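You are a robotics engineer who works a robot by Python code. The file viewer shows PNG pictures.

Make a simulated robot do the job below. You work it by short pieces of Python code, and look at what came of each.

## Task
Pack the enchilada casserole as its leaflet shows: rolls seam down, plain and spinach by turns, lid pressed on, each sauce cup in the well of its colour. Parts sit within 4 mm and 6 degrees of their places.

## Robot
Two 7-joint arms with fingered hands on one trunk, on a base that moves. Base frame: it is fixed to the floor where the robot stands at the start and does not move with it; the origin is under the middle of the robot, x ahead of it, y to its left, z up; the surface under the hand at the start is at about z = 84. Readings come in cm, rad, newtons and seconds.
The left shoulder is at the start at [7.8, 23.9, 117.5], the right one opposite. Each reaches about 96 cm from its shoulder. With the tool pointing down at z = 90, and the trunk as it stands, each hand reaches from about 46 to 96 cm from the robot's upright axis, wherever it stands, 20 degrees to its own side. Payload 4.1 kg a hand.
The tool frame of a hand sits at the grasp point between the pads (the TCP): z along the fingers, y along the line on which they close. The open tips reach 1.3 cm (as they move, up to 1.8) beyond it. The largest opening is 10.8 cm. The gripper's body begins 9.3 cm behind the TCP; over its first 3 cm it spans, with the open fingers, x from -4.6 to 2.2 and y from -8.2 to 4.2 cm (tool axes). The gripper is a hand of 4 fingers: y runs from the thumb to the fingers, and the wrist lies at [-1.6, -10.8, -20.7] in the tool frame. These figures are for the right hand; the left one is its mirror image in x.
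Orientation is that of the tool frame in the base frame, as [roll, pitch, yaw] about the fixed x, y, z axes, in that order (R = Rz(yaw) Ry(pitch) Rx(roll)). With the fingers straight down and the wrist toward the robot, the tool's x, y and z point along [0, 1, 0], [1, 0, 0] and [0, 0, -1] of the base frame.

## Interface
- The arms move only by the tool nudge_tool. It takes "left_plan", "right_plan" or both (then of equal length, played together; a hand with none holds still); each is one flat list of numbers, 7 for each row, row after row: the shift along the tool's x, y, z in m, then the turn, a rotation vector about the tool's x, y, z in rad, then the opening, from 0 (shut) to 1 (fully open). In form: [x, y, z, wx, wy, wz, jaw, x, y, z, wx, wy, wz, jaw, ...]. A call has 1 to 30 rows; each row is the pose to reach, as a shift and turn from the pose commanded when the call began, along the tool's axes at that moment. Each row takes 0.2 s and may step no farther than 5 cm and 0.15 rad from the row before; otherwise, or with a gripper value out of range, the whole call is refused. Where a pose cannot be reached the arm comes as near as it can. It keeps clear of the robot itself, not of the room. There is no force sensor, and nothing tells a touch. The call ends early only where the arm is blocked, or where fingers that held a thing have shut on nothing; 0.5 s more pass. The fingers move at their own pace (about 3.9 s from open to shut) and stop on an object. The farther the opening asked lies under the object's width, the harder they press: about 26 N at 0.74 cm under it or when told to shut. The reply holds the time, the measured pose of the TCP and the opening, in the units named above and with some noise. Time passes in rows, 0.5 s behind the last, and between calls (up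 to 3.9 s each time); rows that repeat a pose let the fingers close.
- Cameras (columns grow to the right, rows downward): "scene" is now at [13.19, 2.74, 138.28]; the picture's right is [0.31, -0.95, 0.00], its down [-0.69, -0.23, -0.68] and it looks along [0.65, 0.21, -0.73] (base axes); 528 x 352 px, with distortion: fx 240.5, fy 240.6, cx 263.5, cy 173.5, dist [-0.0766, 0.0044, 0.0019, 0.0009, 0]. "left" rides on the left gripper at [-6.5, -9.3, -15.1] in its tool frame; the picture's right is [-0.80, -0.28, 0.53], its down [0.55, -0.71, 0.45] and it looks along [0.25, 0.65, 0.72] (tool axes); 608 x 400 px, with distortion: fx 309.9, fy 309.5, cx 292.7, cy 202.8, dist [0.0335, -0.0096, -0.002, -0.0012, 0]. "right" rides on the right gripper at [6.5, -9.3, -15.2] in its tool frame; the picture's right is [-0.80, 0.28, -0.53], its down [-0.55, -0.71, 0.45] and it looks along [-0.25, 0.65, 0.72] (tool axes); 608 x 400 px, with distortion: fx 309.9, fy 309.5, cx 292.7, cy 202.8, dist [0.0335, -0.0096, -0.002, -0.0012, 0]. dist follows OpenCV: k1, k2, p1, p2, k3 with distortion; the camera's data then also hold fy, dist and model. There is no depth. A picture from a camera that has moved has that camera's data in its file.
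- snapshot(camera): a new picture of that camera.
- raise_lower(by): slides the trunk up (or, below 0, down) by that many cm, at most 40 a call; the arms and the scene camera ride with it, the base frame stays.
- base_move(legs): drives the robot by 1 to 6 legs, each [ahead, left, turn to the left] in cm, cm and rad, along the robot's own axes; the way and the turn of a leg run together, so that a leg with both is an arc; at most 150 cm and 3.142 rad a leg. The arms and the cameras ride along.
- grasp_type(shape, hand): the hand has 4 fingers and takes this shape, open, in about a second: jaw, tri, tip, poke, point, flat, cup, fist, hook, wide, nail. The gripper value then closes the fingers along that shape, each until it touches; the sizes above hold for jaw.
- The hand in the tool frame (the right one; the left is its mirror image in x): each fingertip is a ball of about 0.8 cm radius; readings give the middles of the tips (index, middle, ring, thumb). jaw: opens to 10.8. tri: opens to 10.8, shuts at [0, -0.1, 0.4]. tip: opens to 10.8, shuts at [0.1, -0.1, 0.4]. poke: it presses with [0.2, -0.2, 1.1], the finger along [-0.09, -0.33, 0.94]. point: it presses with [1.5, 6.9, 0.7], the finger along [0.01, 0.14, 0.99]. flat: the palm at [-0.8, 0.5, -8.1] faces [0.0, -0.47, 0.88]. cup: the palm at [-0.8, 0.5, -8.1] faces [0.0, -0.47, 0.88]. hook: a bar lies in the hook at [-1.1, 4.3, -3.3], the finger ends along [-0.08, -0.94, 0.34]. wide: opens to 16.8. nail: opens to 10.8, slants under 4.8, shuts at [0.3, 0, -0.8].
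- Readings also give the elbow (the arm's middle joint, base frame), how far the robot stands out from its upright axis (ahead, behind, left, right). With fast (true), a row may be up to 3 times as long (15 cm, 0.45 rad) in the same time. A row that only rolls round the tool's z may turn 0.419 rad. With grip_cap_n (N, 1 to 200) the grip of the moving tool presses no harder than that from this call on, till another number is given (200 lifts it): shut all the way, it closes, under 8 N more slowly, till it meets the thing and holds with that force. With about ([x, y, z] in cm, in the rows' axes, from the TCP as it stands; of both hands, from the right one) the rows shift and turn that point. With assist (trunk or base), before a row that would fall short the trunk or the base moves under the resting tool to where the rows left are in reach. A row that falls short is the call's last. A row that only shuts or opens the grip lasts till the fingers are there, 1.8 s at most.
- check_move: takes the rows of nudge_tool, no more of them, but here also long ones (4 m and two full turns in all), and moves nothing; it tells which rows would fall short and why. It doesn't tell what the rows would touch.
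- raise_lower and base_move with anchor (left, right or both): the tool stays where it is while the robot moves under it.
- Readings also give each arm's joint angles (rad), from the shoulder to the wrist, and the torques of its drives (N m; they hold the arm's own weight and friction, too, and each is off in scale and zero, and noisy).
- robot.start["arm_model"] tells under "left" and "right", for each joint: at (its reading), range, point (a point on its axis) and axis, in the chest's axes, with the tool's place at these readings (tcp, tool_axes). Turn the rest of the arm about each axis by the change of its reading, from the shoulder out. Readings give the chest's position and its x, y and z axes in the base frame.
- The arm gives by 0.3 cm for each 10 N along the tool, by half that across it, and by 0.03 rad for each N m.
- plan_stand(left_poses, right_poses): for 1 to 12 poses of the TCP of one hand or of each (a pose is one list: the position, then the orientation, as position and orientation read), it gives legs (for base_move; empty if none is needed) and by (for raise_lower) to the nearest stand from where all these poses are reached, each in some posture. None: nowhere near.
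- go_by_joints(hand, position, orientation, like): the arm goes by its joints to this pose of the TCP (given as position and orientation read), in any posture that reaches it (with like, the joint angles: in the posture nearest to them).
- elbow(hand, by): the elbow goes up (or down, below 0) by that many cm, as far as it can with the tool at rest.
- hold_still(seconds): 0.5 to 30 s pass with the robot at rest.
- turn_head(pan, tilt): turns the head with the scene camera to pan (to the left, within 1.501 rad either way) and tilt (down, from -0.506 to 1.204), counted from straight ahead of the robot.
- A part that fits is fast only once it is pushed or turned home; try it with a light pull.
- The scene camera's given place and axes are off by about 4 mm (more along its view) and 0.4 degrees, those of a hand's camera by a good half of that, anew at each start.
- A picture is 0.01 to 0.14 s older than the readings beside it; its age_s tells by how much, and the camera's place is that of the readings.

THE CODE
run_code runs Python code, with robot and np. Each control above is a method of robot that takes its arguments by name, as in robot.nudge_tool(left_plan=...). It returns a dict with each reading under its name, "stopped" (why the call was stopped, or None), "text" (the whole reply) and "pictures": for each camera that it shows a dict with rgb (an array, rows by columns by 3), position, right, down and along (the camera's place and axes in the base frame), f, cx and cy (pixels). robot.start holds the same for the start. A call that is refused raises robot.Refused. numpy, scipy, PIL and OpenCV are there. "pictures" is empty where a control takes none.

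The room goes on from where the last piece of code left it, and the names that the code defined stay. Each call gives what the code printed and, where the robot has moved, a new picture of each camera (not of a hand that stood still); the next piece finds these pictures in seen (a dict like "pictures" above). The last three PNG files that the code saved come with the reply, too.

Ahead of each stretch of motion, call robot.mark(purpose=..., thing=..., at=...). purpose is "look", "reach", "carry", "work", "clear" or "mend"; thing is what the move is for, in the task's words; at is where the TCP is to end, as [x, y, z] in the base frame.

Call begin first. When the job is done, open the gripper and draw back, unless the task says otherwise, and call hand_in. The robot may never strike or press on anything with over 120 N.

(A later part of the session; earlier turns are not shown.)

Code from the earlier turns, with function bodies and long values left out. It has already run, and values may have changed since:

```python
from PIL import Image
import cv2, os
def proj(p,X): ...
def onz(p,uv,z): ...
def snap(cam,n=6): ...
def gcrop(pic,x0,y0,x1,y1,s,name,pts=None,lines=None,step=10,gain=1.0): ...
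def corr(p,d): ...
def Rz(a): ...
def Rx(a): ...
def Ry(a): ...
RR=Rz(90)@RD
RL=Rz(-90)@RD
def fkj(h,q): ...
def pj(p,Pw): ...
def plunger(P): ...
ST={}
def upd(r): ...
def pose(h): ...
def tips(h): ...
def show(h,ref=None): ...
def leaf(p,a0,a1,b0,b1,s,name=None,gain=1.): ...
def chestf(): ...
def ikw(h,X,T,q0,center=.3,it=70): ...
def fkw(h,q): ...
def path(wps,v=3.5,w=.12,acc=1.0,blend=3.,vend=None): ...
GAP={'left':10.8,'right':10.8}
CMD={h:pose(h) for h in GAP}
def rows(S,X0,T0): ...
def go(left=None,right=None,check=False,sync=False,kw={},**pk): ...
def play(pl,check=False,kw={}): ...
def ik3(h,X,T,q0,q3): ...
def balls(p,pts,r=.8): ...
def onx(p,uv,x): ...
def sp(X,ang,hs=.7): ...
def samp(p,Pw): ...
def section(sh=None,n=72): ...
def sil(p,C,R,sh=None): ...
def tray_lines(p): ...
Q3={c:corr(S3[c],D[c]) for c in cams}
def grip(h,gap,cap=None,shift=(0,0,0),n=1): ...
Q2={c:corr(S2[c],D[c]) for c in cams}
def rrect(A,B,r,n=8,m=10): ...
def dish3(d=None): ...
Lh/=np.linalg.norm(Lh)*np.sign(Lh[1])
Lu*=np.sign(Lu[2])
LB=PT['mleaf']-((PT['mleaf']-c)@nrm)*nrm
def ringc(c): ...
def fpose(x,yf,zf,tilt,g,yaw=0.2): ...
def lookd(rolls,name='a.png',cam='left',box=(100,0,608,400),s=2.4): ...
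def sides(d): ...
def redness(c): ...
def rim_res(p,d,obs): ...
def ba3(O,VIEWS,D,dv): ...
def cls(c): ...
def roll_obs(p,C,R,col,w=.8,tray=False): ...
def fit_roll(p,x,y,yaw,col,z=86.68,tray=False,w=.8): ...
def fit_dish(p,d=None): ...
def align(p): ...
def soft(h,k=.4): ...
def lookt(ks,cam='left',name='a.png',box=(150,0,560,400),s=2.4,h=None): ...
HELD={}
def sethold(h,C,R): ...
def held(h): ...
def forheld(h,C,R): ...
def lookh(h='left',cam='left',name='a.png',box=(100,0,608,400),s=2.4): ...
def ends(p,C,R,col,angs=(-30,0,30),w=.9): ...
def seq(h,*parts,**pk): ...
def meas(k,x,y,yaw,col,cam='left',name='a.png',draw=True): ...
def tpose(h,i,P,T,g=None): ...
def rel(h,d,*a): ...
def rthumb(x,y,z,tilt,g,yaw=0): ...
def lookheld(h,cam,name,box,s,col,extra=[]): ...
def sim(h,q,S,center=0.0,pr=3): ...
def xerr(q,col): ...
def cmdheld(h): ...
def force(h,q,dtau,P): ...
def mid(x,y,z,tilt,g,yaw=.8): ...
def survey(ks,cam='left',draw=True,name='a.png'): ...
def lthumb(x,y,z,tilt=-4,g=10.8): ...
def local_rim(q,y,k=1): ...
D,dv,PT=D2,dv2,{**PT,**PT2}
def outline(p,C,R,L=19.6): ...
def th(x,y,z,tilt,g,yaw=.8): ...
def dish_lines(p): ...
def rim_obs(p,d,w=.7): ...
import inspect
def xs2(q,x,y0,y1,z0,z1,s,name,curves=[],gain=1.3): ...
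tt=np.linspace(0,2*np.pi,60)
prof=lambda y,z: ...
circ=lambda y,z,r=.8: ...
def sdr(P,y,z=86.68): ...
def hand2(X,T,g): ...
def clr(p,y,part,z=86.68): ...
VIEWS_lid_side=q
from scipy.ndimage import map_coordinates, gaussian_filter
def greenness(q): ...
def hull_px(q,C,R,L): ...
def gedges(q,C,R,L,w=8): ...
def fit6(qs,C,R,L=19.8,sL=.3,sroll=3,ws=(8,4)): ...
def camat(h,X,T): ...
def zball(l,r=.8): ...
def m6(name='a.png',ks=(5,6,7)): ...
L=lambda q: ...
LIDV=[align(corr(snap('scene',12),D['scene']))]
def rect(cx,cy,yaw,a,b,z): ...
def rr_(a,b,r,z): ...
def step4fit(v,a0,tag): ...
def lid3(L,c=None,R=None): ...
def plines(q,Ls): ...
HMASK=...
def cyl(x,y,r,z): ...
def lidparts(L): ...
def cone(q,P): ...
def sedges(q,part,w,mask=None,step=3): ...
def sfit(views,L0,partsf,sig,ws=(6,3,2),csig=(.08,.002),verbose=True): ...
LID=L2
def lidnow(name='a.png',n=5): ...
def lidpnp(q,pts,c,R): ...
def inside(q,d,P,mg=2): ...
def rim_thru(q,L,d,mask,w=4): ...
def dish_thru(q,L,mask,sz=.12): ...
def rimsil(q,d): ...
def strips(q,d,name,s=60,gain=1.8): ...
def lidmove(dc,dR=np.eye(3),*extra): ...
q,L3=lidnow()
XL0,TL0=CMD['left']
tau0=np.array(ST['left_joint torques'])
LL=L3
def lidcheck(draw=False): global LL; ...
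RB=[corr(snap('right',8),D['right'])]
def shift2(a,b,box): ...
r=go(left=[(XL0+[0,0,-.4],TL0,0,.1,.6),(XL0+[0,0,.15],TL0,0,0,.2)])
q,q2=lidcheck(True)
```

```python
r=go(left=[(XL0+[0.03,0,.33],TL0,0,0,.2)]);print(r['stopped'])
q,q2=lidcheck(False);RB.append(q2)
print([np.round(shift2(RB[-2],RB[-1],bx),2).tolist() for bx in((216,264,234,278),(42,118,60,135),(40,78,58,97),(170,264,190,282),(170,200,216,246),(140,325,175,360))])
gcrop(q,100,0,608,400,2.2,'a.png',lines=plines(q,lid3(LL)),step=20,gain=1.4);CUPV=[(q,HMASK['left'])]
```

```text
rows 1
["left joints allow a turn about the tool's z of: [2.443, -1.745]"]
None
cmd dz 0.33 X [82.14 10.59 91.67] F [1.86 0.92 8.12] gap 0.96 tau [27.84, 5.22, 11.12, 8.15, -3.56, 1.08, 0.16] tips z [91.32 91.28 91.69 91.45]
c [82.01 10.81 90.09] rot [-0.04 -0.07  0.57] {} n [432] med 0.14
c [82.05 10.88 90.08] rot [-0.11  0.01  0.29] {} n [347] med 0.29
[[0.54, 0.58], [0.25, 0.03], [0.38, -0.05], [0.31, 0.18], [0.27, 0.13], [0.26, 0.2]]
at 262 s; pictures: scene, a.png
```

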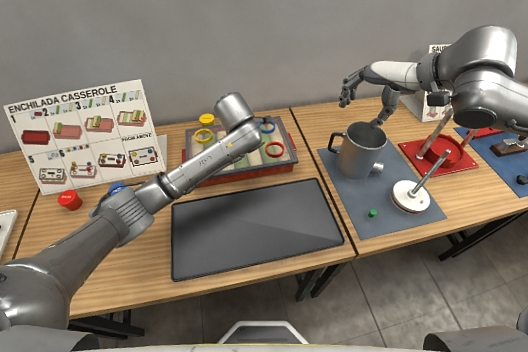

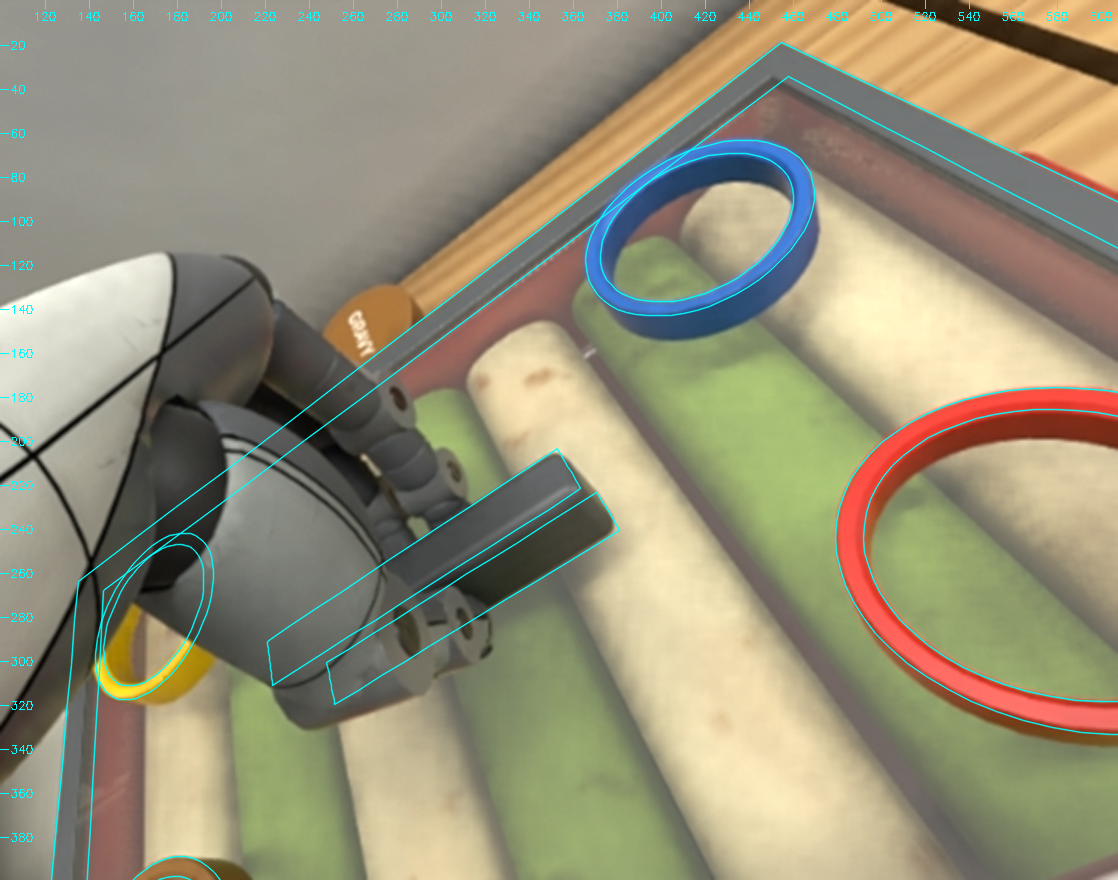

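```python
LIDF=dict(LID,c=np.array([82.04,10.84,90.08]),R=Rz(.35))
CUP0=dict(r0=2.2,r1=2.6,rc=2.8,h0=3.7,h=4.4,R=np.eye(3))
def cupparts(L):
    W=lambda P:L['c']+np.array(P)@L['R'].T
    return [[W(np.r_[cyl(0,0,L['rc'],L['h0']),cyl(0,0,L['rc'],L['h'])])],[W(np.r_[cyl(0,0,L['r0'],0),cyl(0,0,L['r1'],L['h0'])])]]
def cup3(L):
    o=[np.c_[r*np.cos(tt),r*np.sin(tt),0*tt+z] for r,z in((L['r0'],0),(L['rc'],L['h0']),(L['rc'],L['h']))]
    return [L['c']+P@L['R'].T for P in o]
def cupcrop(q,L,extra=[],half=None,size=400,gain=1.3):
    u=proj(q,L['c']+[0,0,2.2])[0];half=half or int(5.5*q['f']/((L['c']-q['position'])@q['along']));H,W_=q['rgb'].shape[:2]
    x0=int(np.clip(u[0]-half,0,W_-2*half));y0=int(np.clip(u[1]-half,0,H-2*half))
    gcrop(q,x0,y0,x0+2*half,y0+2*half,size/(2*half),'/tmp/t.jpg',lines=plines(q,cup3(L))+extra,step=20,gain=gain);return np.array(Image.open('/tmp/t.jpg').resize((size,size)))
CUPS={}
vb=[(LIDV[1],HMASK['left']),(VIEWS_lid_side,HMASK['right']),(LIDV[0],None),(Q2['left'],HMASK['left'])]
CUPS['blue'],qs,_=sfit(vb,dict(CUP0,c=np.array([72.6,50.3,84.1])),cupparts,dict(c=[.4,.4,.08],R=[.01]*3,r0=.2,r1=.2,rc=.2,h0=.3,h=.3),ws=(6,3,2))
row1=[cupcrop(q_,CUPS['blue']) for q_ in qs[:3]]
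CUPS['red'],qs,_=sfit(vb[1:],dict(CUPS['blue'],c=np.array([73,66,84.1])),cupparts,dict(c=[.4,.4,.03],R=[.01]*3),ws=(5,3,2))
row2=[cupcrop(q_,CUPS['red']) for q_ in qs[:3]]
q3=corr(snap('scene',8),D['scene'])
CUPS['yellow'],qs,_=sfit([(q3,None),(Q2['left'],HMASK['left']),(Q3['right'],HMASK['right'])],dict(CUPS['blue'],c=np.array([100.55,20.9,84.1])),cupparts,dict(c=[.4,.4,.03],R=[.01]*3),ws=(4,3,2))
row3=[cupcrop(q_,CUPS['yellow'],size=300) for q_ in qs[:2]]
CUPS['brown'],qs,_=sfit([CUPV[0],(RB[-1],HMASK['right']),(LIDV[0],None)],dict(CUPS['blue'],c=np.array([97.7,11.85,84.1])),lambda L:cupparts(L)[:1],dict(c=[.4,.4,.03],R=[.01]*3),ws=(4,3,2))
row3+=[cupcrop(q_,CUPS['brown'],size=300) for q_ in qs[:2]]
Image.fromarray(np.concatenate([np.concatenate(r,1) for r in(row1,row2,row3)])).save('a.png')
qq=CUPV[0][0];print('table back edge',onz(qq,np.array([[290,126],[340,85],[400,36],[440,3.]]),84.15))
gcrop(q3,150,80,310,140,7,'b.png',step=10,gain=1.2,lines=plines(q3,[np.linspace([x,-10,84.15],[x,40,84.15],20) for x in(104,106,108)]))
gcrop(qq,240,0,470,180,5,'c.png',step=10,gain=1.8,lines=plines(qq,[np.linspace([x,-20,84.15],[x,20,84.15],20) for x in(104,106,108)]))
```

```text
c [72.32 50.13 84.06] rot [ 0. -0. -0.] {'r0': 2.43, 'r1': 2.81, 'rc': 2.81, 'h0': 3.56, 'h': 4.49} n [94, 45, 45, 65] med 0.22
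c [72.77 66.13 84.1 ] rot [ 0. -0. -0.] {} n [33, 44, 14] med 0.42
c [100.68  20.78  84.1 ] rot [ 0.  0. -0.] {} n [38, 44, 0] med 0.47
c [97.5  11.65 84.1 ] rot [ 0. -0. -0.] {} n [16, 17, 19] med 0.18
table back edge [[104.66   9.09  84.15]
 [104.96   1.55  84.15]
 [105.2   -6.5   84.15]
 [105.38 -11.37  84.15]]
at 262 s; pictures: a.png, b.png, c.png
```

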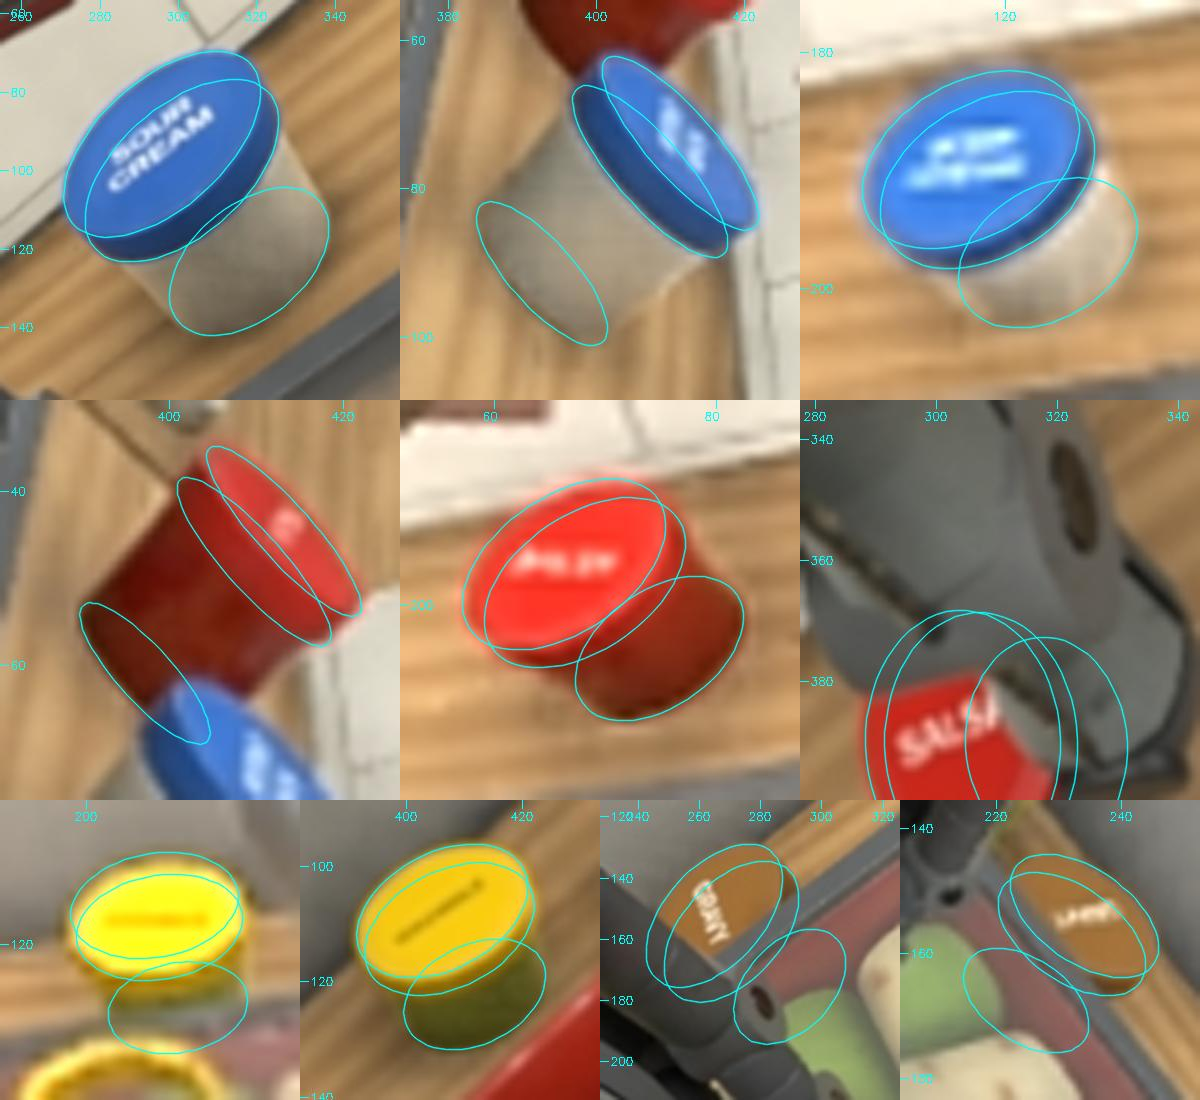

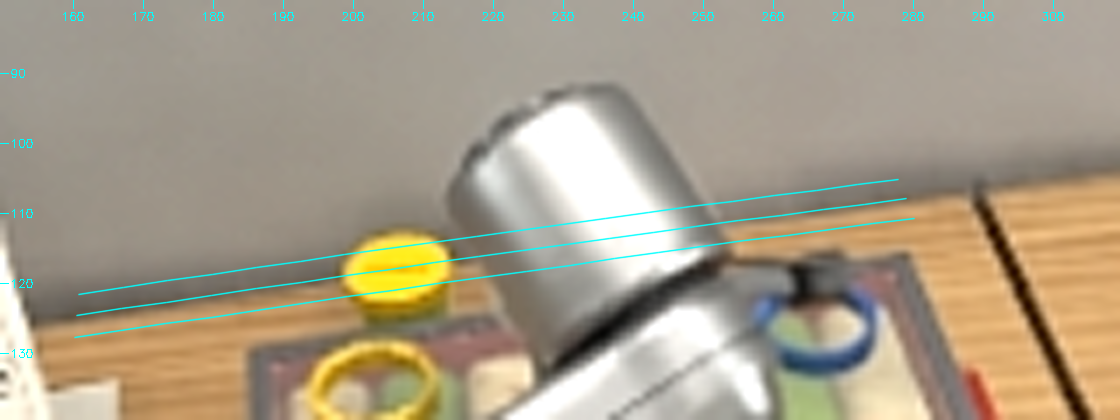

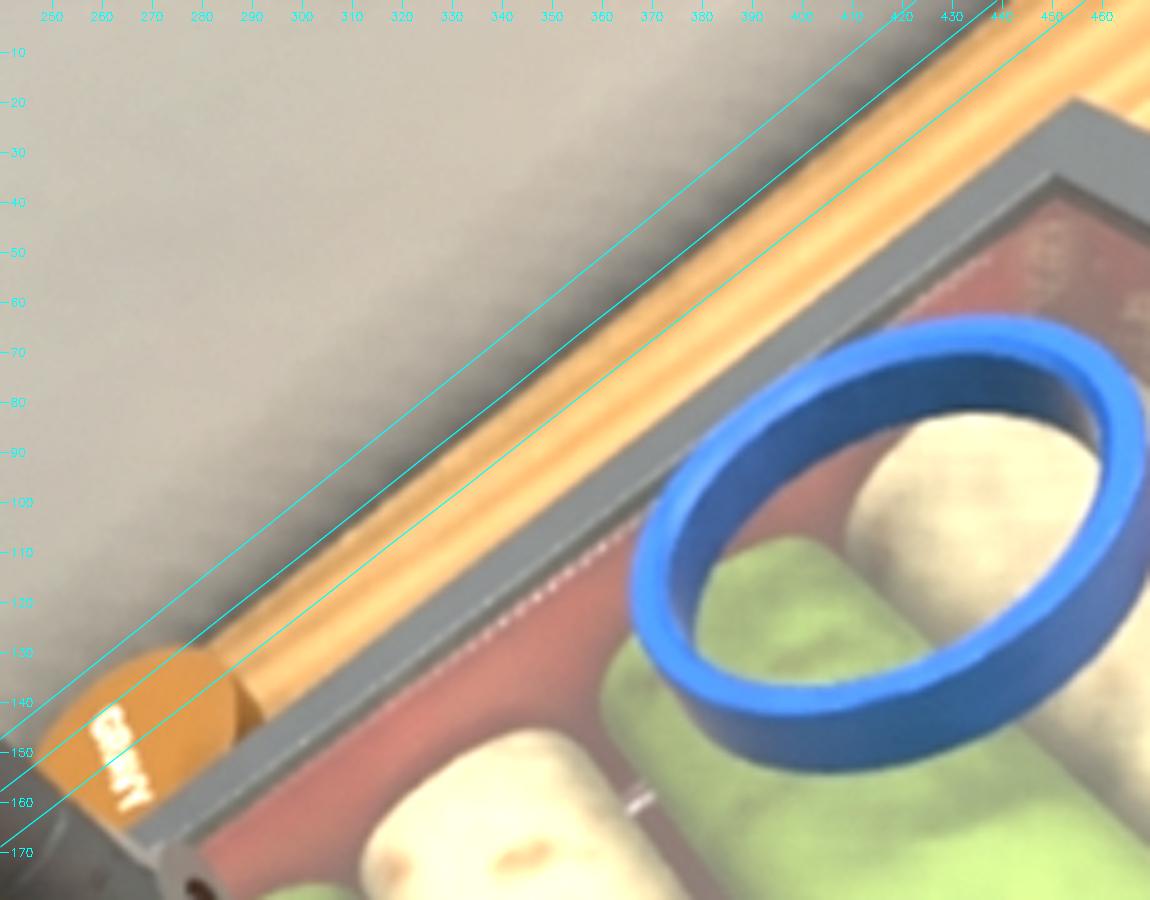

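```python
WELL={n:LIDF['c']+LIDF['R']@np.array([sx*LID['wx'],sy*LID['wy'],0.03]) for n,(sx,sy) in dict(yellow=(1,1),blue=(1,-1),brown=(-1,1),red=(-1,-1)).items()};print(WELL)
CUPS['yellow']['c']=np.array([100.55,20.8,84.1])
def cg(c,dz,yaw,lean,g,tilt=-1):
    T=Ry(-lean)@Rz(yaw)@Rx(tilt)@RL
    return np.array(c,float)+[0,0,2.85+dz]-T@np.array([.15,0,.36]),T,g
seed=np.array([0.95,0.35,-0.75,1.2,1.2,-1.1,-0.4])
for n in CUPS:
    for yaw,lean in ((0,10),(10,15),(10,20),(20,20),(20,25),(30,15)) if n in('yellow','brown') else ((10,0),(25,0),(40,0),(55,0),(25,10)):
        o=[]
        for c in(CUPS[n]['c'],WELL[n]):
            qq=seed
            for p in path([mid(82,12,95,0,7,10),cg(c,0,yaw,lean,7)]): qq,e,mg,P=ikw('left',p[0],p[1],qq,center=0,it=20)
            o.append('e %.1f mg %.2f q4 %.2f q6 %.2f elb %s'%(e,mg,qq[3],qq[5],np.round(P[3])))
        print(n,yaw,lean,o)
```

```text
{'yellow': array([87.78, 22.1 , 90.11]), 'blue': array([87.92, -0.35, 90.11]), 'brown': array([76.16, 22.03, 90.11]), 'red': array([76.3 , -0.42, 90.11])}
blue 10 0 ['e 0.0 mg 0.79 q4 1.72 q6 -1.16 elb [ 39.  71. 113.]', 'e 0.0 mg 0.64 q4 0.89 q6 -1.09 elb [ 59.  31. 115.]']
blue 25 0 ['e 0.0 mg 0.68 q4 1.83 q6 -1.00 elb [ 36.  72. 112.]', 'e 0.0 mg 0.67 q4 1.07 q6 -1.05 elb [ 58.  33. 112.]']
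blue 40 0 ['e 0.0 mg 0.58 q4 1.93 q6 -0.91 elb [ 34.  72. 111.]', 'e 0.0 mg 0.65 q4 1.15 q6 -1.06 elb [ 57.  33. 111.]']
blue 55 0 ['e 0.0 mg 0.51 q4 2.00 q6 -0.92 elb [ 32.  71. 109.]', 'e 0.0 mg 0.61 q4 1.18 q6 -1.14 elb [ 56.  32. 109.]']
blue 25 10 ['e 0.0 mg 0.58 q4 1.93 q6 -0.82 elb [ 33.  73. 112.]', 'e 0.0 mg 0.69 q4 1.23 q6 -0.98 elb [ 57.  35. 110.]']
red 10 0 ['e 0.0 mg 0.64 q4 1.30 q6 -1.37 elb [ 38.  72. 115.]', 'e 0.0 mg 0.76 q4 1.53 q6 -1.18 elb [ 56.  39. 108.]']
red 25 0 ['e 0.0 mg 0.83 q4 1.43 q6 -1.17 elb [ 35.  73. 115.]', 'e 0.0 mg 0.74 q4 1.60 q6 -1.20 elb [ 55.  39. 106.]']
red 40 0 ['e 0.0 mg 0.94 q4 1.57 q6 -0.98 elb [ 32.  74. 115.]', 'e 0.0 mg 0.70 q4 1.63 q6 -1.27 elb [ 54.  38. 105.]']
red 55 0 ['e 0.0 mg 0.82 q4 1.69 q6 -0.83 elb [ 30.  75. 115.]', 'e 0.0 mg 0.63 q4 1.63 q6 -1.38 elb [ 53.  36. 104.]']
red 25 10 ['e 0.0 mg 0.97 q4 1.54 q6 -1.01 elb [ 32.  74. 114.]', 'e 0.0 mg 0.74 q4 1.68 q6 -1.16 elb [ 54.  39. 104.]']
yellow 0 10 ['e 4.4 mg 0.28 q4 0.32 q6 -1.13 elb [ 61.  34. 119.]', 'e 0.0 mg 0.83 q4 1.41 q6 -1.18 elb [ 56.  51. 111.]']
yellow 10 15 ['e 1.0 mg 0.24 q4 0.27 q6 -0.94 elb [ 61.  34. 119.]', 'e 0.0 mg 0.95 q4 1.57 q6 -1.04 elb [ 54.  53. 109.]']
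yellow 10 20 ['e 0.0 mg 0.61 q4 0.64 q6 -0.87 elb [ 60.  39. 114.]', 'e 0.0 mg 0.89 q4 1.63 q6 -0.98 elb [ 53.  54. 108.]']
yellow 20 20 ['e 0.0 mg 0.81 q4 0.84 q6 -0.76 elb [ 58.  42. 111.]', 'e 0.0 mg 0.84 q4 1.67 q6 -0.94 elb [ 52.  54. 107.]']
yellow 20 25 ['e 0.0 mg 0.89 q4 0.95 q6 -0.68 elb [ 57.  43. 110.]', 'e 0.0 mg 0.80 q4 1.71 q6 -0.88 elb [ 50.  55. 106.]']
yellow 30 15 ['e 0.0 mg 0.81 q4 0.85 q6 -0.75 elb [ 58.  41. 111.]', 'e 0.0 mg 0.84 q4 1.67 q6 -0.98 elb [ 52.  54. 106.]']
brown 0 10 ['e 3.5 mg 0.06 q4 0.10 q6 -1.04 elb [ 60.  26. 121.]', 'e 0.0 mg 0.61 q4 1.90 q6 -1.16 elb [ 50.  58. 108.]']
brown 10 15 ['e 0.0 mg 0.60 q4 0.64 q6 -0.88 elb [ 59.  34. 114.]', 'e 0.0 mg 0.51 q4 2.00 q6 -1.07 elb [ 48.  59. 107.]']
brown 10 20 ['e 0.0 mg 0.76 q4 0.83 q6 -0.81 elb [ 58.  37. 112.]', 'e 0.0 mg 0.47 q4 2.04 q6 -1.03 elb [ 47.  59. 106.]']
brown 20 20 ['e 0.0 mg 0.77 q4 0.95 q6 -0.72 elb [ 57.  38. 110.]', 'e 0.0 mg 0.45 q4 2.07 q6 -1.03 elb [ 46.  59. 104.]']
brown 20 25 ['e 0.0 mg 0.79 q4 1.03 q6 -0.66 elb [ 56.  40. 108.]', 'e 0.0 mg 0.43 q4 2.09 q6 -0.98 elb [ 44.  59. 103.]']
brown 30 15 ['e 0.0 mg 0.76 q4 0.94 q6 -0.73 elb [ 57.  38. 109.]', 'e 0.0 mg 0.45 q4 2.06 q6 -1.08 elb [ 46.  58. 103.]']
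at 262 s; pictures: none, as the robot has not moved
```

```python
def cgr(c,dz,yaw,lean,g,tilt=1):
    T=Ry(-lean)@Rz(-yaw)@Rx(tilt)@RR
    return np.array(c,float)+[0,0,2.85+dz]-T@np.array([-.15,0,.36]),T,g
def leafd(P):
    d=np.array(P)-LB;return np.linalg.norm(d-np.clip(d@Lh,0,42)*Lh-np.clip(d@Lu,0,30)*Lu)
for n in('yellow','brown'):
  for yaw,lean in((10,20),(20,20),(20,28),(30,20),(30,30)):
    o=[];qq=np.array(ST['right_joint angles']);cur=(*CMD['right'],7)
    for c in(CUPS[n]['c'],WELL[n]):
        pm=99
        for p in path([cur,cgr(c,0,yaw,lean,7)]): qq,e,mg,P=ikw('right',p[0],p[1],qq,center=0,it=20);pm=min(pm,plunger(P))
        cur=p;o.append('e %.1f mg %.2f q4 %.2f pl %.0f elb %s'%(e,mg,qq[3],pm,np.round(P[3])))
    print('right',n,yaw,lean,o)
for yaw,lean,tilt in((20,20,-1),(28,22,8),(30,30,5),(35,30,5),(25,35,5)):
    qq=seed
    for p in path([mid(82,12,95,0,7,10),cg(CUPS['yellow']['c'],0,yaw,lean,7,tilt)]): qq,e,mg,P=ikw('left',p[0],p[1],qq,center=0,it=20)
    print('left',yaw,lean,tilt,round(e,1),np.round(P[[3,5]],1).tolist(),'leaf %.1f'%min(leafd(a) for a in np.linspace(P[3],P[5],20)),'with +8 up %.1f'%min(leafd(a+[0,0,8]) for a in np.linspace(P[3],P[5],20)))
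qq,e,mg,P=ikw('left',*pose('left'),np.array(ST['left_joint angles']),center=0,it=20);print(P)
def sph(q,c,r):
    d=c-q['position'];d/=np.linalg.norm(d);e1=np.cross(d,[0,0,1]);e1/=np.linalg.norm(e1);return c+r*(np.cos(tt)[:,None]*e1+np.sin(tt)[:,None]*np.cross(d,e1))
gcrop(q3,140,60,310,200,6,'b.png',step=10,gain=1.2,lines=plines(q3,[sph(q3,P[5],r) for r in(4,6,8)]))
gcrop(RB[-1],0,0,300,200,3.5,'c.png',step=20,gain=1.2,lines=plines(RB[-1],[sph(RB[-1],P[5],r) for r in(4,6,8)]))
```

```text
right yellow 10 20 ['e 14.8 mg 0.32 q4 0.60 pl 11 elb [ 49.  -2. 113.]', 'e 141.0 mg 0.02 q4 0.05 pl 36 elb [ 22.  23. 155.]']
right yellow 20 20 ['e 15.3 mg 0.16 q4 0.21 pl 11 elb [ 49.   5. 116.]', 'e 140.3 mg 0.02 q4 0.05 pl 41 elb [ 22.  21. 157.]']
right yellow 20 28 ['e 7.1 mg 0.31 q4 0.57 pl 11 elb [ 49.  -1. 114.]', 'e 0.0 mg 0.58 q4 1.18 pl 27 elb [ 49. -12. 114.]']
right yellow 30 20 ['e 10.8 mg 0.21 q4 0.33 pl 11 elb [ 49.   3. 116.]', 'e 0.0 mg 0.59 q4 1.14 pl 27 elb [ 51. -11. 117.]']
right yellow 30 30 ['e 5.7 mg 0.28 q4 0.48 pl 12 elb [ 49.   0. 115.]', 'e 0.0 mg 0.57 q4 1.21 pl 26 elb [ 48. -12. 111.]']
right brown 10 20 ['e 8.6 mg 0.15 q4 0.19 pl 11 elb [ 51.   0. 118.]', 'e 136.7 mg 0.02 q4 0.05 pl 38 elb [ 22.  20. 159.]']
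right brown 20 20 ['e 6.7 mg 0.37 q4 0.43 pl 11 elb [ 50.  -4. 115.]', 'e 0.0 mg 0.69 q4 1.62 pl 22 elb [ 46. -17. 109.]']
right brown 20 28 ['e 4.3 mg 0.38 q4 0.44 pl 11 elb [ 50.  -4. 115.]', 'e 0.0 mg 0.66 q4 1.66 pl 23 elb [ 44. -16. 105.]']
right brown 30 20 ['e 5.9 mg 0.11 q4 0.14 pl 11 elb [ 50.   1. 118.]', 'e 122.7 mg 0.02 q4 0.05 pl 39 elb [ 25.  25. 152.]']
right brown 30 30 ['e 1.5 mg 0.28 q4 0.31 pl 11 elb [ 50.  -2. 116.]', 'e 0.0 mg 0.38 q4 1.65 pl 33 elb [36. -7. 97.]']
left 20 20 -1 0.0 [[58.1, 41.7, 111.3], [90.6, 31.6, 106.1]] leaf 5.8 with +8 up 8.2
left 28 22 8 0.0 [[57.9, 41.1, 110.8], [89.4, 28.1, 107.1]] leaf 9.6 with +8 up 11.8
left 30 30 5 0.0 [[55.4, 43.6, 107.1], [86.3, 29.0, 104.7]] leaf 9.4 with +8 up 12.1
left 35 30 5 0.0 [[54.8, 43.3, 106.3], [85.6, 28.7, 104.3]] leaf 9.8 with +8 up 12.6
left 25 35 5 0.0 [[54.8, 44.3, 106.5], [85.4, 29.3, 103.8]] leaf 9.3 with +8 up 12.2
[[ 20.82  32.23 127.88]
 [ 23.79  38.94 128.48]
 [ 32.11  39.82 120.61]
 [ 52.54  38.99 103.  ]
 [ 58.26  29.58 103.36]
 [ 70.24  11.69 112.46]
 [ 73.66  11.75 108.15]]
at 262 s; pictures: b.png, c.png
```

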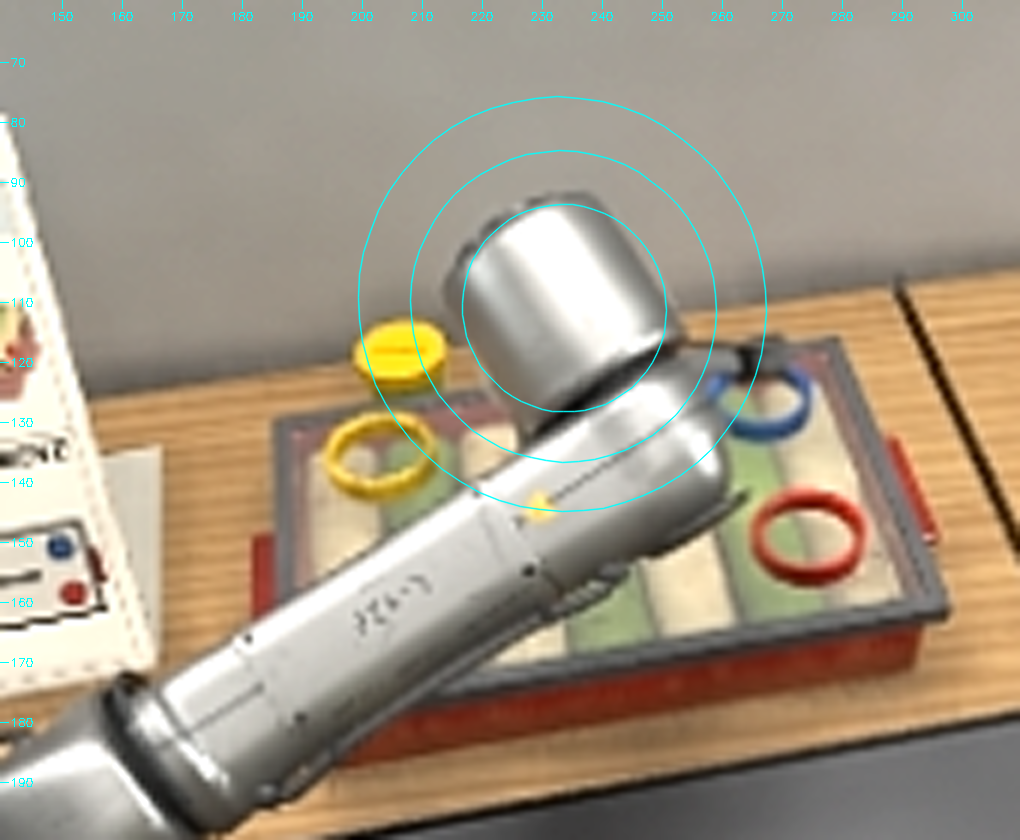

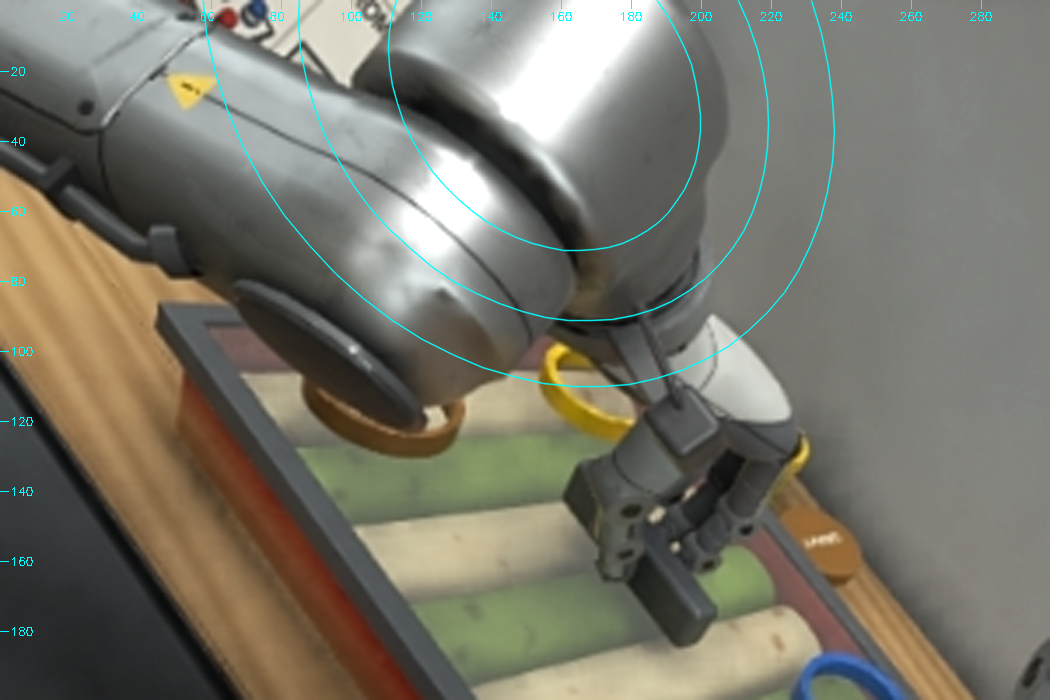

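```python
qa=corr(snap('left',16),D['left']);qb=corr(snap('right',16),D['right']);qc=corr(snap('scene',16),D['scene'])
def wallim(q,x,y0,y1,z0,z1,s=4):
    Y,Z=np.meshgrid(np.arange(y1,y0,-1/s),np.arange(z1,z0,-1/s));Pw=np.stack([x-.035*(Y-15),Y,Z],-1);c,ok=samp(q,Pw)
    g=np.log(c.mean(2)+1);sat=c.max(2)-c.min(2);return g,ok,c,np.array(pj(q,Pw.reshape(-1,3))).reshape(2,*Y.shape)
def hp(g,m):
    f=lambda s:gaussian_filter(g*m,s)/np.maximum(gaussian_filter(m*1.,s),1e-3);return f(1.5)-f(6)
Ml=np.ones((400,608),np.uint8);cv2.fillPoly(Ml,[HMASK['left'].astype(np.int32)],0);Ml=cv2.erode(Ml,np.ones((25,25)))
Mr=np.ones((400,608),np.uint8);cv2.fillPoly(Mr,[HMASK['right'].astype(np.int32)],0);Mr[:,:232]=0;Mr=cv2.erode(Mr,np.ones((25,25)))
for x in(102,104,105,106,107,108,109,110,112,114,117,120,125):
    A=wallim(qa,x,-15,30,88,108);B=wallim(qb,x,-15,30,88,108)
    mk=lambda W_,M:W_[1]&(map_coordinates(M,W_[3][::-1],order=0)>0)
    m=mk(A,Ml)&mk(B,Mr);a=hp(A[0],m);b=hp(B[0],m);m2=cv2.erode(m.astype(np.uint8),np.ones((13,13)),borderValue=0)>0
    if m2.sum()>50: print(x,m2.sum(),round(np.corrcoef(a[m2],b[m2])[0,1],3))
ims=[]
for q_ in(qa,qb,qc):
    A=wallim(q_,107,-25,40,82,112,8);ims.append(np.clip(128+2500*(gaussian_filter(A[0],2)-gaussian_filter(A[0],14)),0,255))
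Image.fromarray(np.concatenate(ims).astype(np.uint8)).resize((780,1080)).save('a.png')
```

```text
102 1565 0.582
104 1740 0.452
105 1837 0.327
106 1941 0.367
107 2045 0.411
108 2169 0.46
109 2277 0.476
110 2359 0.466
112 2511 0.319
114 2614 0.121
117 2726 -0.005
120 2772 -0.001
125 2715 0.173
at 262 s; pictures: a.png
```

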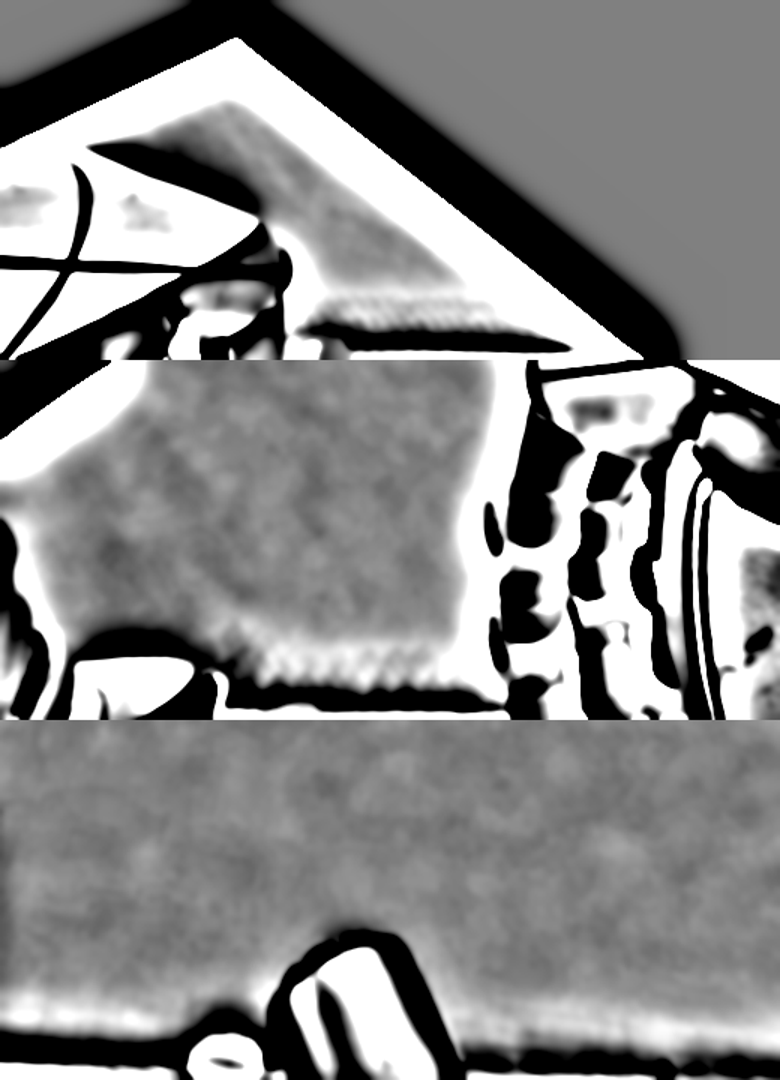

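```python
Ms=np.ones((352,528),np.uint8);Ms[86:,:]=0;Ms[:,328:]=0;Ms[65:,:155]=0
for x in(101,103,104,105,106,107,108,109,110,111,112,114,117,120,125):
    A=wallim(qc,x,-25,30,95,130);B=wallim(qb,x,-25,30,95,130)
    m=mk(A,Ms)&mk(B,Mr);a=hp(A[0],m);b=hp(B[0],m);m2=cv2.erode(m.astype(np.uint8),np.ones((21,21)),borderValue=0)>0
    if m2.sum()>50: print(x,m2.sum(),round(np.corrcoef(a[m2],b[m2])[0,1],3))
```

```text
101 5122 0.097
103 5604 0.107
104 5841 0.142
105 6083 0.19
106 6317 0.228
107 6530 0.241
108 6728 0.218
109 6911 0.164
110 7075 0.1
111 7205 0.026
112 7300 -0.029
114 7383 -0.061
117 7255 -0.054
120 7038 -0.126
125 6615 -0.187
at 262 s; pictures: none, as the robot has not moved
```

```python
robot.mark(purpose='clear',thing='lid handle',at=[83,10.6,96])
S=seq('left',[(XL0+[0,0,-.2],TL0,0,0,.4)],('g',3.0,1))
play({'left':S})
robot.mark(purpose='reach',thing='brown sauce cup',at=[97.4,11.65,87.3])
W=[(XL0+[0.3,0,4.6],TL0,3.4,1.6,1.6),(np.array([90,11,97.]),Ry(-8)@Rz(50)@RL,6,5),cg(CUPS['brown']['c'],6.5,15,15,9)]
S=path([(*CMD['left'],GAP['left'])]+W);print(sim('left',ST['left_joint angles'],S,0,4))
play({'left':S})
r=upd(robot.grasp_type(shape='tri',hand='left'));print(r['text'][:300]);show('left');print(tips('left'),CMD['left'][0])
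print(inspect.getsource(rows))
def cupfit(n,c=None,R=None,parts=cupparts,sz=.05,sR=.01,cams=('left',),ws=(8,4,2),N=5):
    L=dict(CUPS[n]);L['c']=L['c'] if c is None else np.array(c,float);L['R']=np.eye(3) if R is None else R;ims=[];out=[]
    for cam in cams:
        q=corr(snap(cam,N),D[cam]);print(cam,end=' ')
        try: L1,_,_=sfit([(q,HMASK.get(cam))],L,parts,dict(c=[.4,.4,sz],R=[sR,sR,.001]),ws=ws,csig=(.001,.0001))
        except Exception as e: print('fail',e);L1=L
        ims.append(cupcrop(q,L1,balls(q,tips('left')),size=600 if len(cams)<3 else 420));out.append((q,L1))
    Image.fromarray(np.concatenate(ims,1)).save('a.png');return out
o=cupfit('brown',parts=lambda L:cupparts(L)[:1],cams=('left','right','scene'))
```

```text
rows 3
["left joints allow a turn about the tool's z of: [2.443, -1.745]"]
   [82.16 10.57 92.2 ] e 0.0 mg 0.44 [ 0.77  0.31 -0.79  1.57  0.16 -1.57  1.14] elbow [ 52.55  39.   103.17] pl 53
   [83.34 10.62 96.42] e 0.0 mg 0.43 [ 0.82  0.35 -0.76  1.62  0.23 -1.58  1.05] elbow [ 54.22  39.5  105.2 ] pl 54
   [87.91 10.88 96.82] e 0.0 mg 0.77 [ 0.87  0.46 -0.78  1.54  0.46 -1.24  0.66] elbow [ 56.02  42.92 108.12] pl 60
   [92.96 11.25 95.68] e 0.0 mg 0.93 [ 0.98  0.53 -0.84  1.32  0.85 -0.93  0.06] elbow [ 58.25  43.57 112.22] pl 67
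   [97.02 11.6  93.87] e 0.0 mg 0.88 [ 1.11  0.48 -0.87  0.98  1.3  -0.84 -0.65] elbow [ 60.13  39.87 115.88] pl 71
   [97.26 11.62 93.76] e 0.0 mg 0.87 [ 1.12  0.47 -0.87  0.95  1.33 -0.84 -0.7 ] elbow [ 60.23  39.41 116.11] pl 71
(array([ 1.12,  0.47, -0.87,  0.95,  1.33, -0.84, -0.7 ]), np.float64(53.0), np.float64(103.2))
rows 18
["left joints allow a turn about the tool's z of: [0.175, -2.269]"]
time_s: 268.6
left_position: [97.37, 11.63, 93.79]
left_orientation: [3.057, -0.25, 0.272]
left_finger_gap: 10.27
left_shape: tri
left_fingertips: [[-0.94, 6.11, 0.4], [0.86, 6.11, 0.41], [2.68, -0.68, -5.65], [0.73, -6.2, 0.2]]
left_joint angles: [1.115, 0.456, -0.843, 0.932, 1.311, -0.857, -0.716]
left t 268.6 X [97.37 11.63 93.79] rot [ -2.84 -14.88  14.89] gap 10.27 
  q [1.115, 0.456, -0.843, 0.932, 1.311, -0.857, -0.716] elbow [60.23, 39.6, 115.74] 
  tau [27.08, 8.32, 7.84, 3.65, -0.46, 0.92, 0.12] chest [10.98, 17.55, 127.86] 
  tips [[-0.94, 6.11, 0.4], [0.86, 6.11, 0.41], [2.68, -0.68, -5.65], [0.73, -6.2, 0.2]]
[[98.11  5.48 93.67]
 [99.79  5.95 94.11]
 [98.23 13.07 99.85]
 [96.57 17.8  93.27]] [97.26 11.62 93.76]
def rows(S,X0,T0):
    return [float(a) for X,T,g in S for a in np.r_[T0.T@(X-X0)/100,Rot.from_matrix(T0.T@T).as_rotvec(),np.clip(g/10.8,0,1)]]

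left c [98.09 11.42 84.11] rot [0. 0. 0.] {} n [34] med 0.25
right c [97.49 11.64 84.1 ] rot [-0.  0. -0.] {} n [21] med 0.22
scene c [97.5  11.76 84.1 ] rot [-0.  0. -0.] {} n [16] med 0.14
at 269 s; pictures: scene, left, a.png
```

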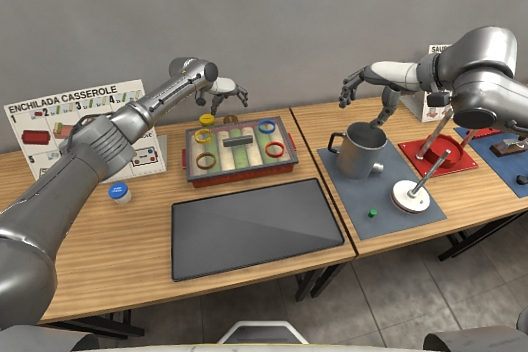

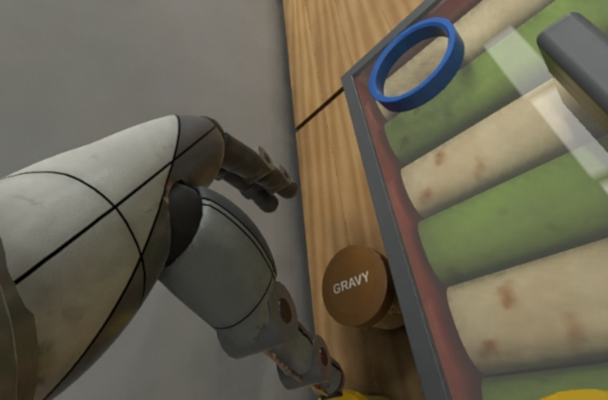

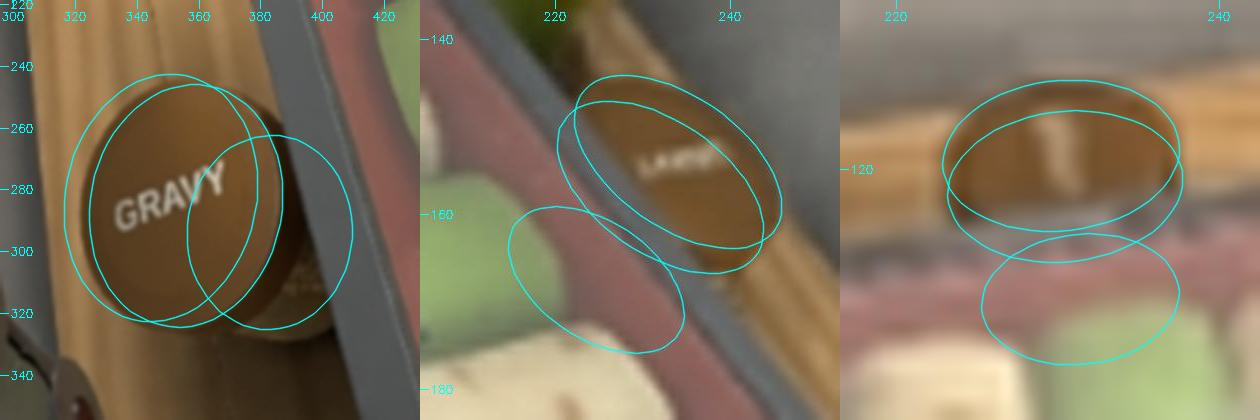

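```python
GAP['left']=10.8
o=cupfit('brown',parts=lambda L:cupparts(L)[:1],ws=(3,2));c=o[0][1]['c']
q=o[0][0];Ll,_,_=sfit([(q,HMASK['left'])],LIDF,lidparts,dict(c=[.2]*3,R=[.1,.1,.3]),ws=(5,3,2),csig=(.001,.0001))
c=(c+CUPS['brown']['c'])/2;print(c);assert np.linalg.norm(c-CUPS['brown']['c'])<.25
CUPS['brown']['c']=c
play({'left':seq('left',[cg(c,3.0,15,15,7.4)+(.5,1.2),cg(c,0,15,15,6.8)+(0,.9)],('g',0,1))},kw=dict(grip_cap_n=11))
show('left');print(tips('left')-c)
o=cupfit('brown',cams=('left','right'),ws=(4,2))
```

```text
left c [97.6  11.75 84.09] rot [-0.  0.  0.] {} n [41] med 0.11
c [82.06 10.81 90.11] rot [-0.14 -0.03  0.43] {} n [267] med 0.20
[97.55 11.7  84.1 ]
rows 13
["left joints allow a turn about the tool's z of: [0.0, -2.094]"]
left t 274.1 X [97.46 11.69 87.33] rot [ -2.87 -14.76  14.84] gap 4.48 
  q [1.094, 0.358, -0.824, 0.724, 1.365, -0.782, -0.899] elbow [59.14, 36.26, 114.26] 
  tau [27.09, 7.48, 6.21, 3.79, -0.33, 0.8, 0.08] chest [10.98, 17.55, 127.86] 
  tips [[-1.02, 2.94, 0.49], [0.97, 3.05, 0.42], [2.7, -0.48, -7.13], [0.35, -3.29, 0.32]]
[[-0.19 -3.12  2.75]
 [ 1.68 -2.71  3.32]
 [ 0.47  1.27 10.75]
 [-0.49  3.25  2.74]]
left c [97.35 11.73 84.09] rot [-0. -0. -0.] {} n [13] med 0.58
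right c [97.95 11.68 84.1 ] rot [ 0.  0. -0.] {} n [29] med 0.46
at 274 s; pictures: scene, left, a.png
```

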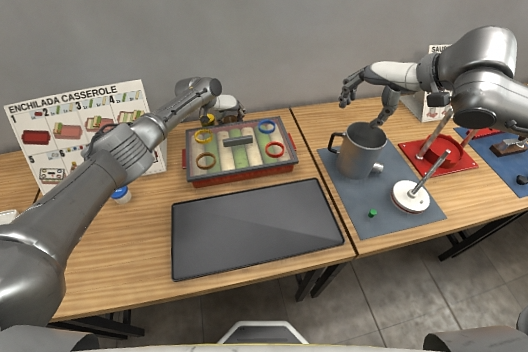

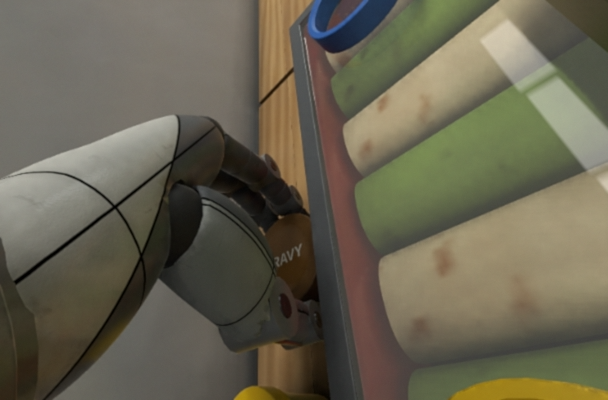

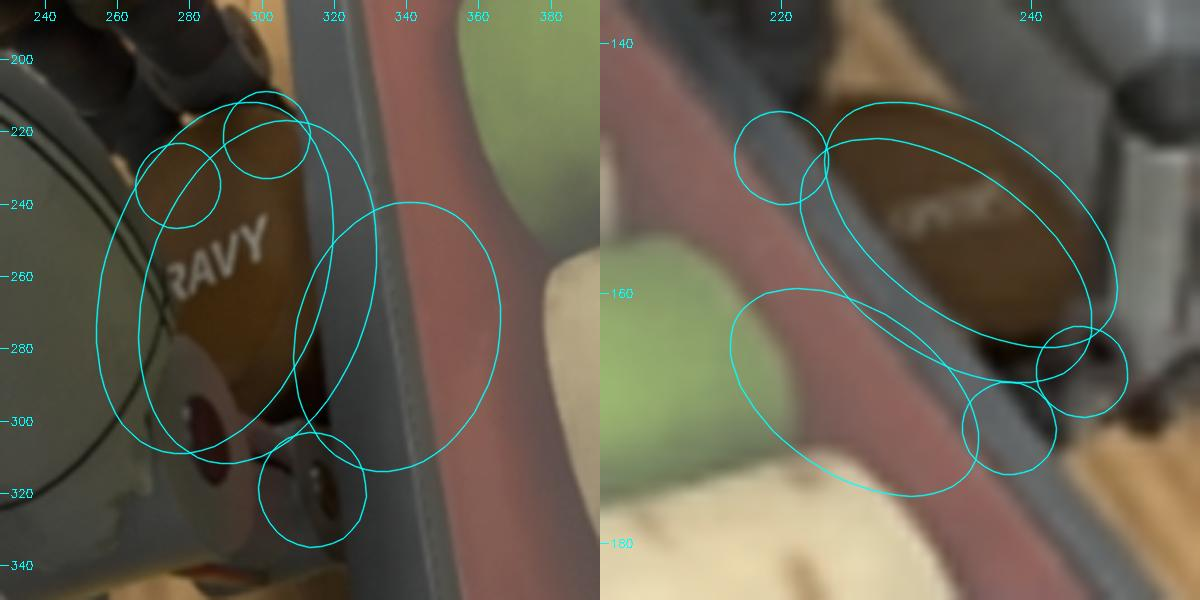

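```python
sethold('left',CUPS['brown']['c'],np.eye(3));I3=np.eye(3)
n='brown';c=CUPS[n]['c'];w_=WELL[n]
robot.mark(purpose='carry',thing='brown sauce cup to the brown well',at=[float(v) for v in forheld('left',w_,I3)[0]])
W=[forheld('left',c+[.15,0,3],I3)+(1,1.2),forheld('left',c+[0,0,10.3],I3)+(2.2,2.2),forheld('left',w_+[0,0,4.3],I3)+(1.8,),forheld('left',w_+[0,0,2.0],I3)+(0,1.2)]
S=path([(*CMD['left'],0)]+W);print(sim('left',ST['left_joint angles'],S,0,0));print(np.round([X+T@HELD['left'][0] for X,T,g in S],1).tolist())
play({'left':S});show('left');print(held('left')[0])
o=cupfit(n,*held('left'),sz=.15,sR=3,cams=('left','right','scene'),ws=(6,3,2))
gcrop(o[0][0],220,160,440,360,5,'b.png',lines=plines(o[0][0],lid3(LIDF)[4:]),step=20,gain=2.2)
```

```text
(array([ 0.64,  0.92, -0.77,  2.05,  0.94, -0.96, -0.11]), np.float64(71.0), np.float64(103.8))
[[97.5, 11.7, 84.7], [97.6, 11.7, 85.9], [97.7, 11.7, 86.8], [97.7, 11.7, 87.7], [97.7, 11.7, 88.8], [97.6, 11.7, 90.7], [97.5, 11.7, 92.8], [96.5, 12.2, 94.2], [94.6, 13.1, 94.4], [92.0, 14.4, 94.4], [88.9, 15.9, 94.4], [85.7, 17.4, 94.4], [82.6, 18.9, 94.4], [79.8, 20.3, 94.4], [77.8, 21.2, 94.4], [76.4, 21.9, 94.0], [76.2, 22.0, 92.8], [76.2, 22.0, 92.1]]
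rows 18
["left joints allow a turn about the tool's z of: [4.014, -2.618]"]
left t 278.9 X [76.01 22.01 95.31] rot [ -2.97 -14.78  14.88] gap 4.45 
  q [0.656, 0.937, -0.806, 2.037, 0.937, -0.935, -0.094] elbow [49.93, 61.54, 111.72] 
  tau [18.13, 10.17, 10.78, 3.72, -1.05, 1.09, 0.16] chest [10.91, 17.66, 127.96] 
  tips [[-0.92, 2.93, 0.46], [0.97, 3.05, 0.42], [2.66, -0.37, -7.12], [0.35, -3.29, 0.32]]
[76.1  22.02 92.08]
left c [76.12 22.55 92.03] rot [3.25 0.72 0.03] {} n [39] med 0.29
right c [76.07 21.73 92.06] rot [-2.97 -0.15  0.03] {} n [45] med 0.80
scene c [76.14 22.06 92.11] rot [-0.69 -1.92  0.03] {} n [41] med 0.60
at 279 s; pictures: scene, left, a.png, b.png
```

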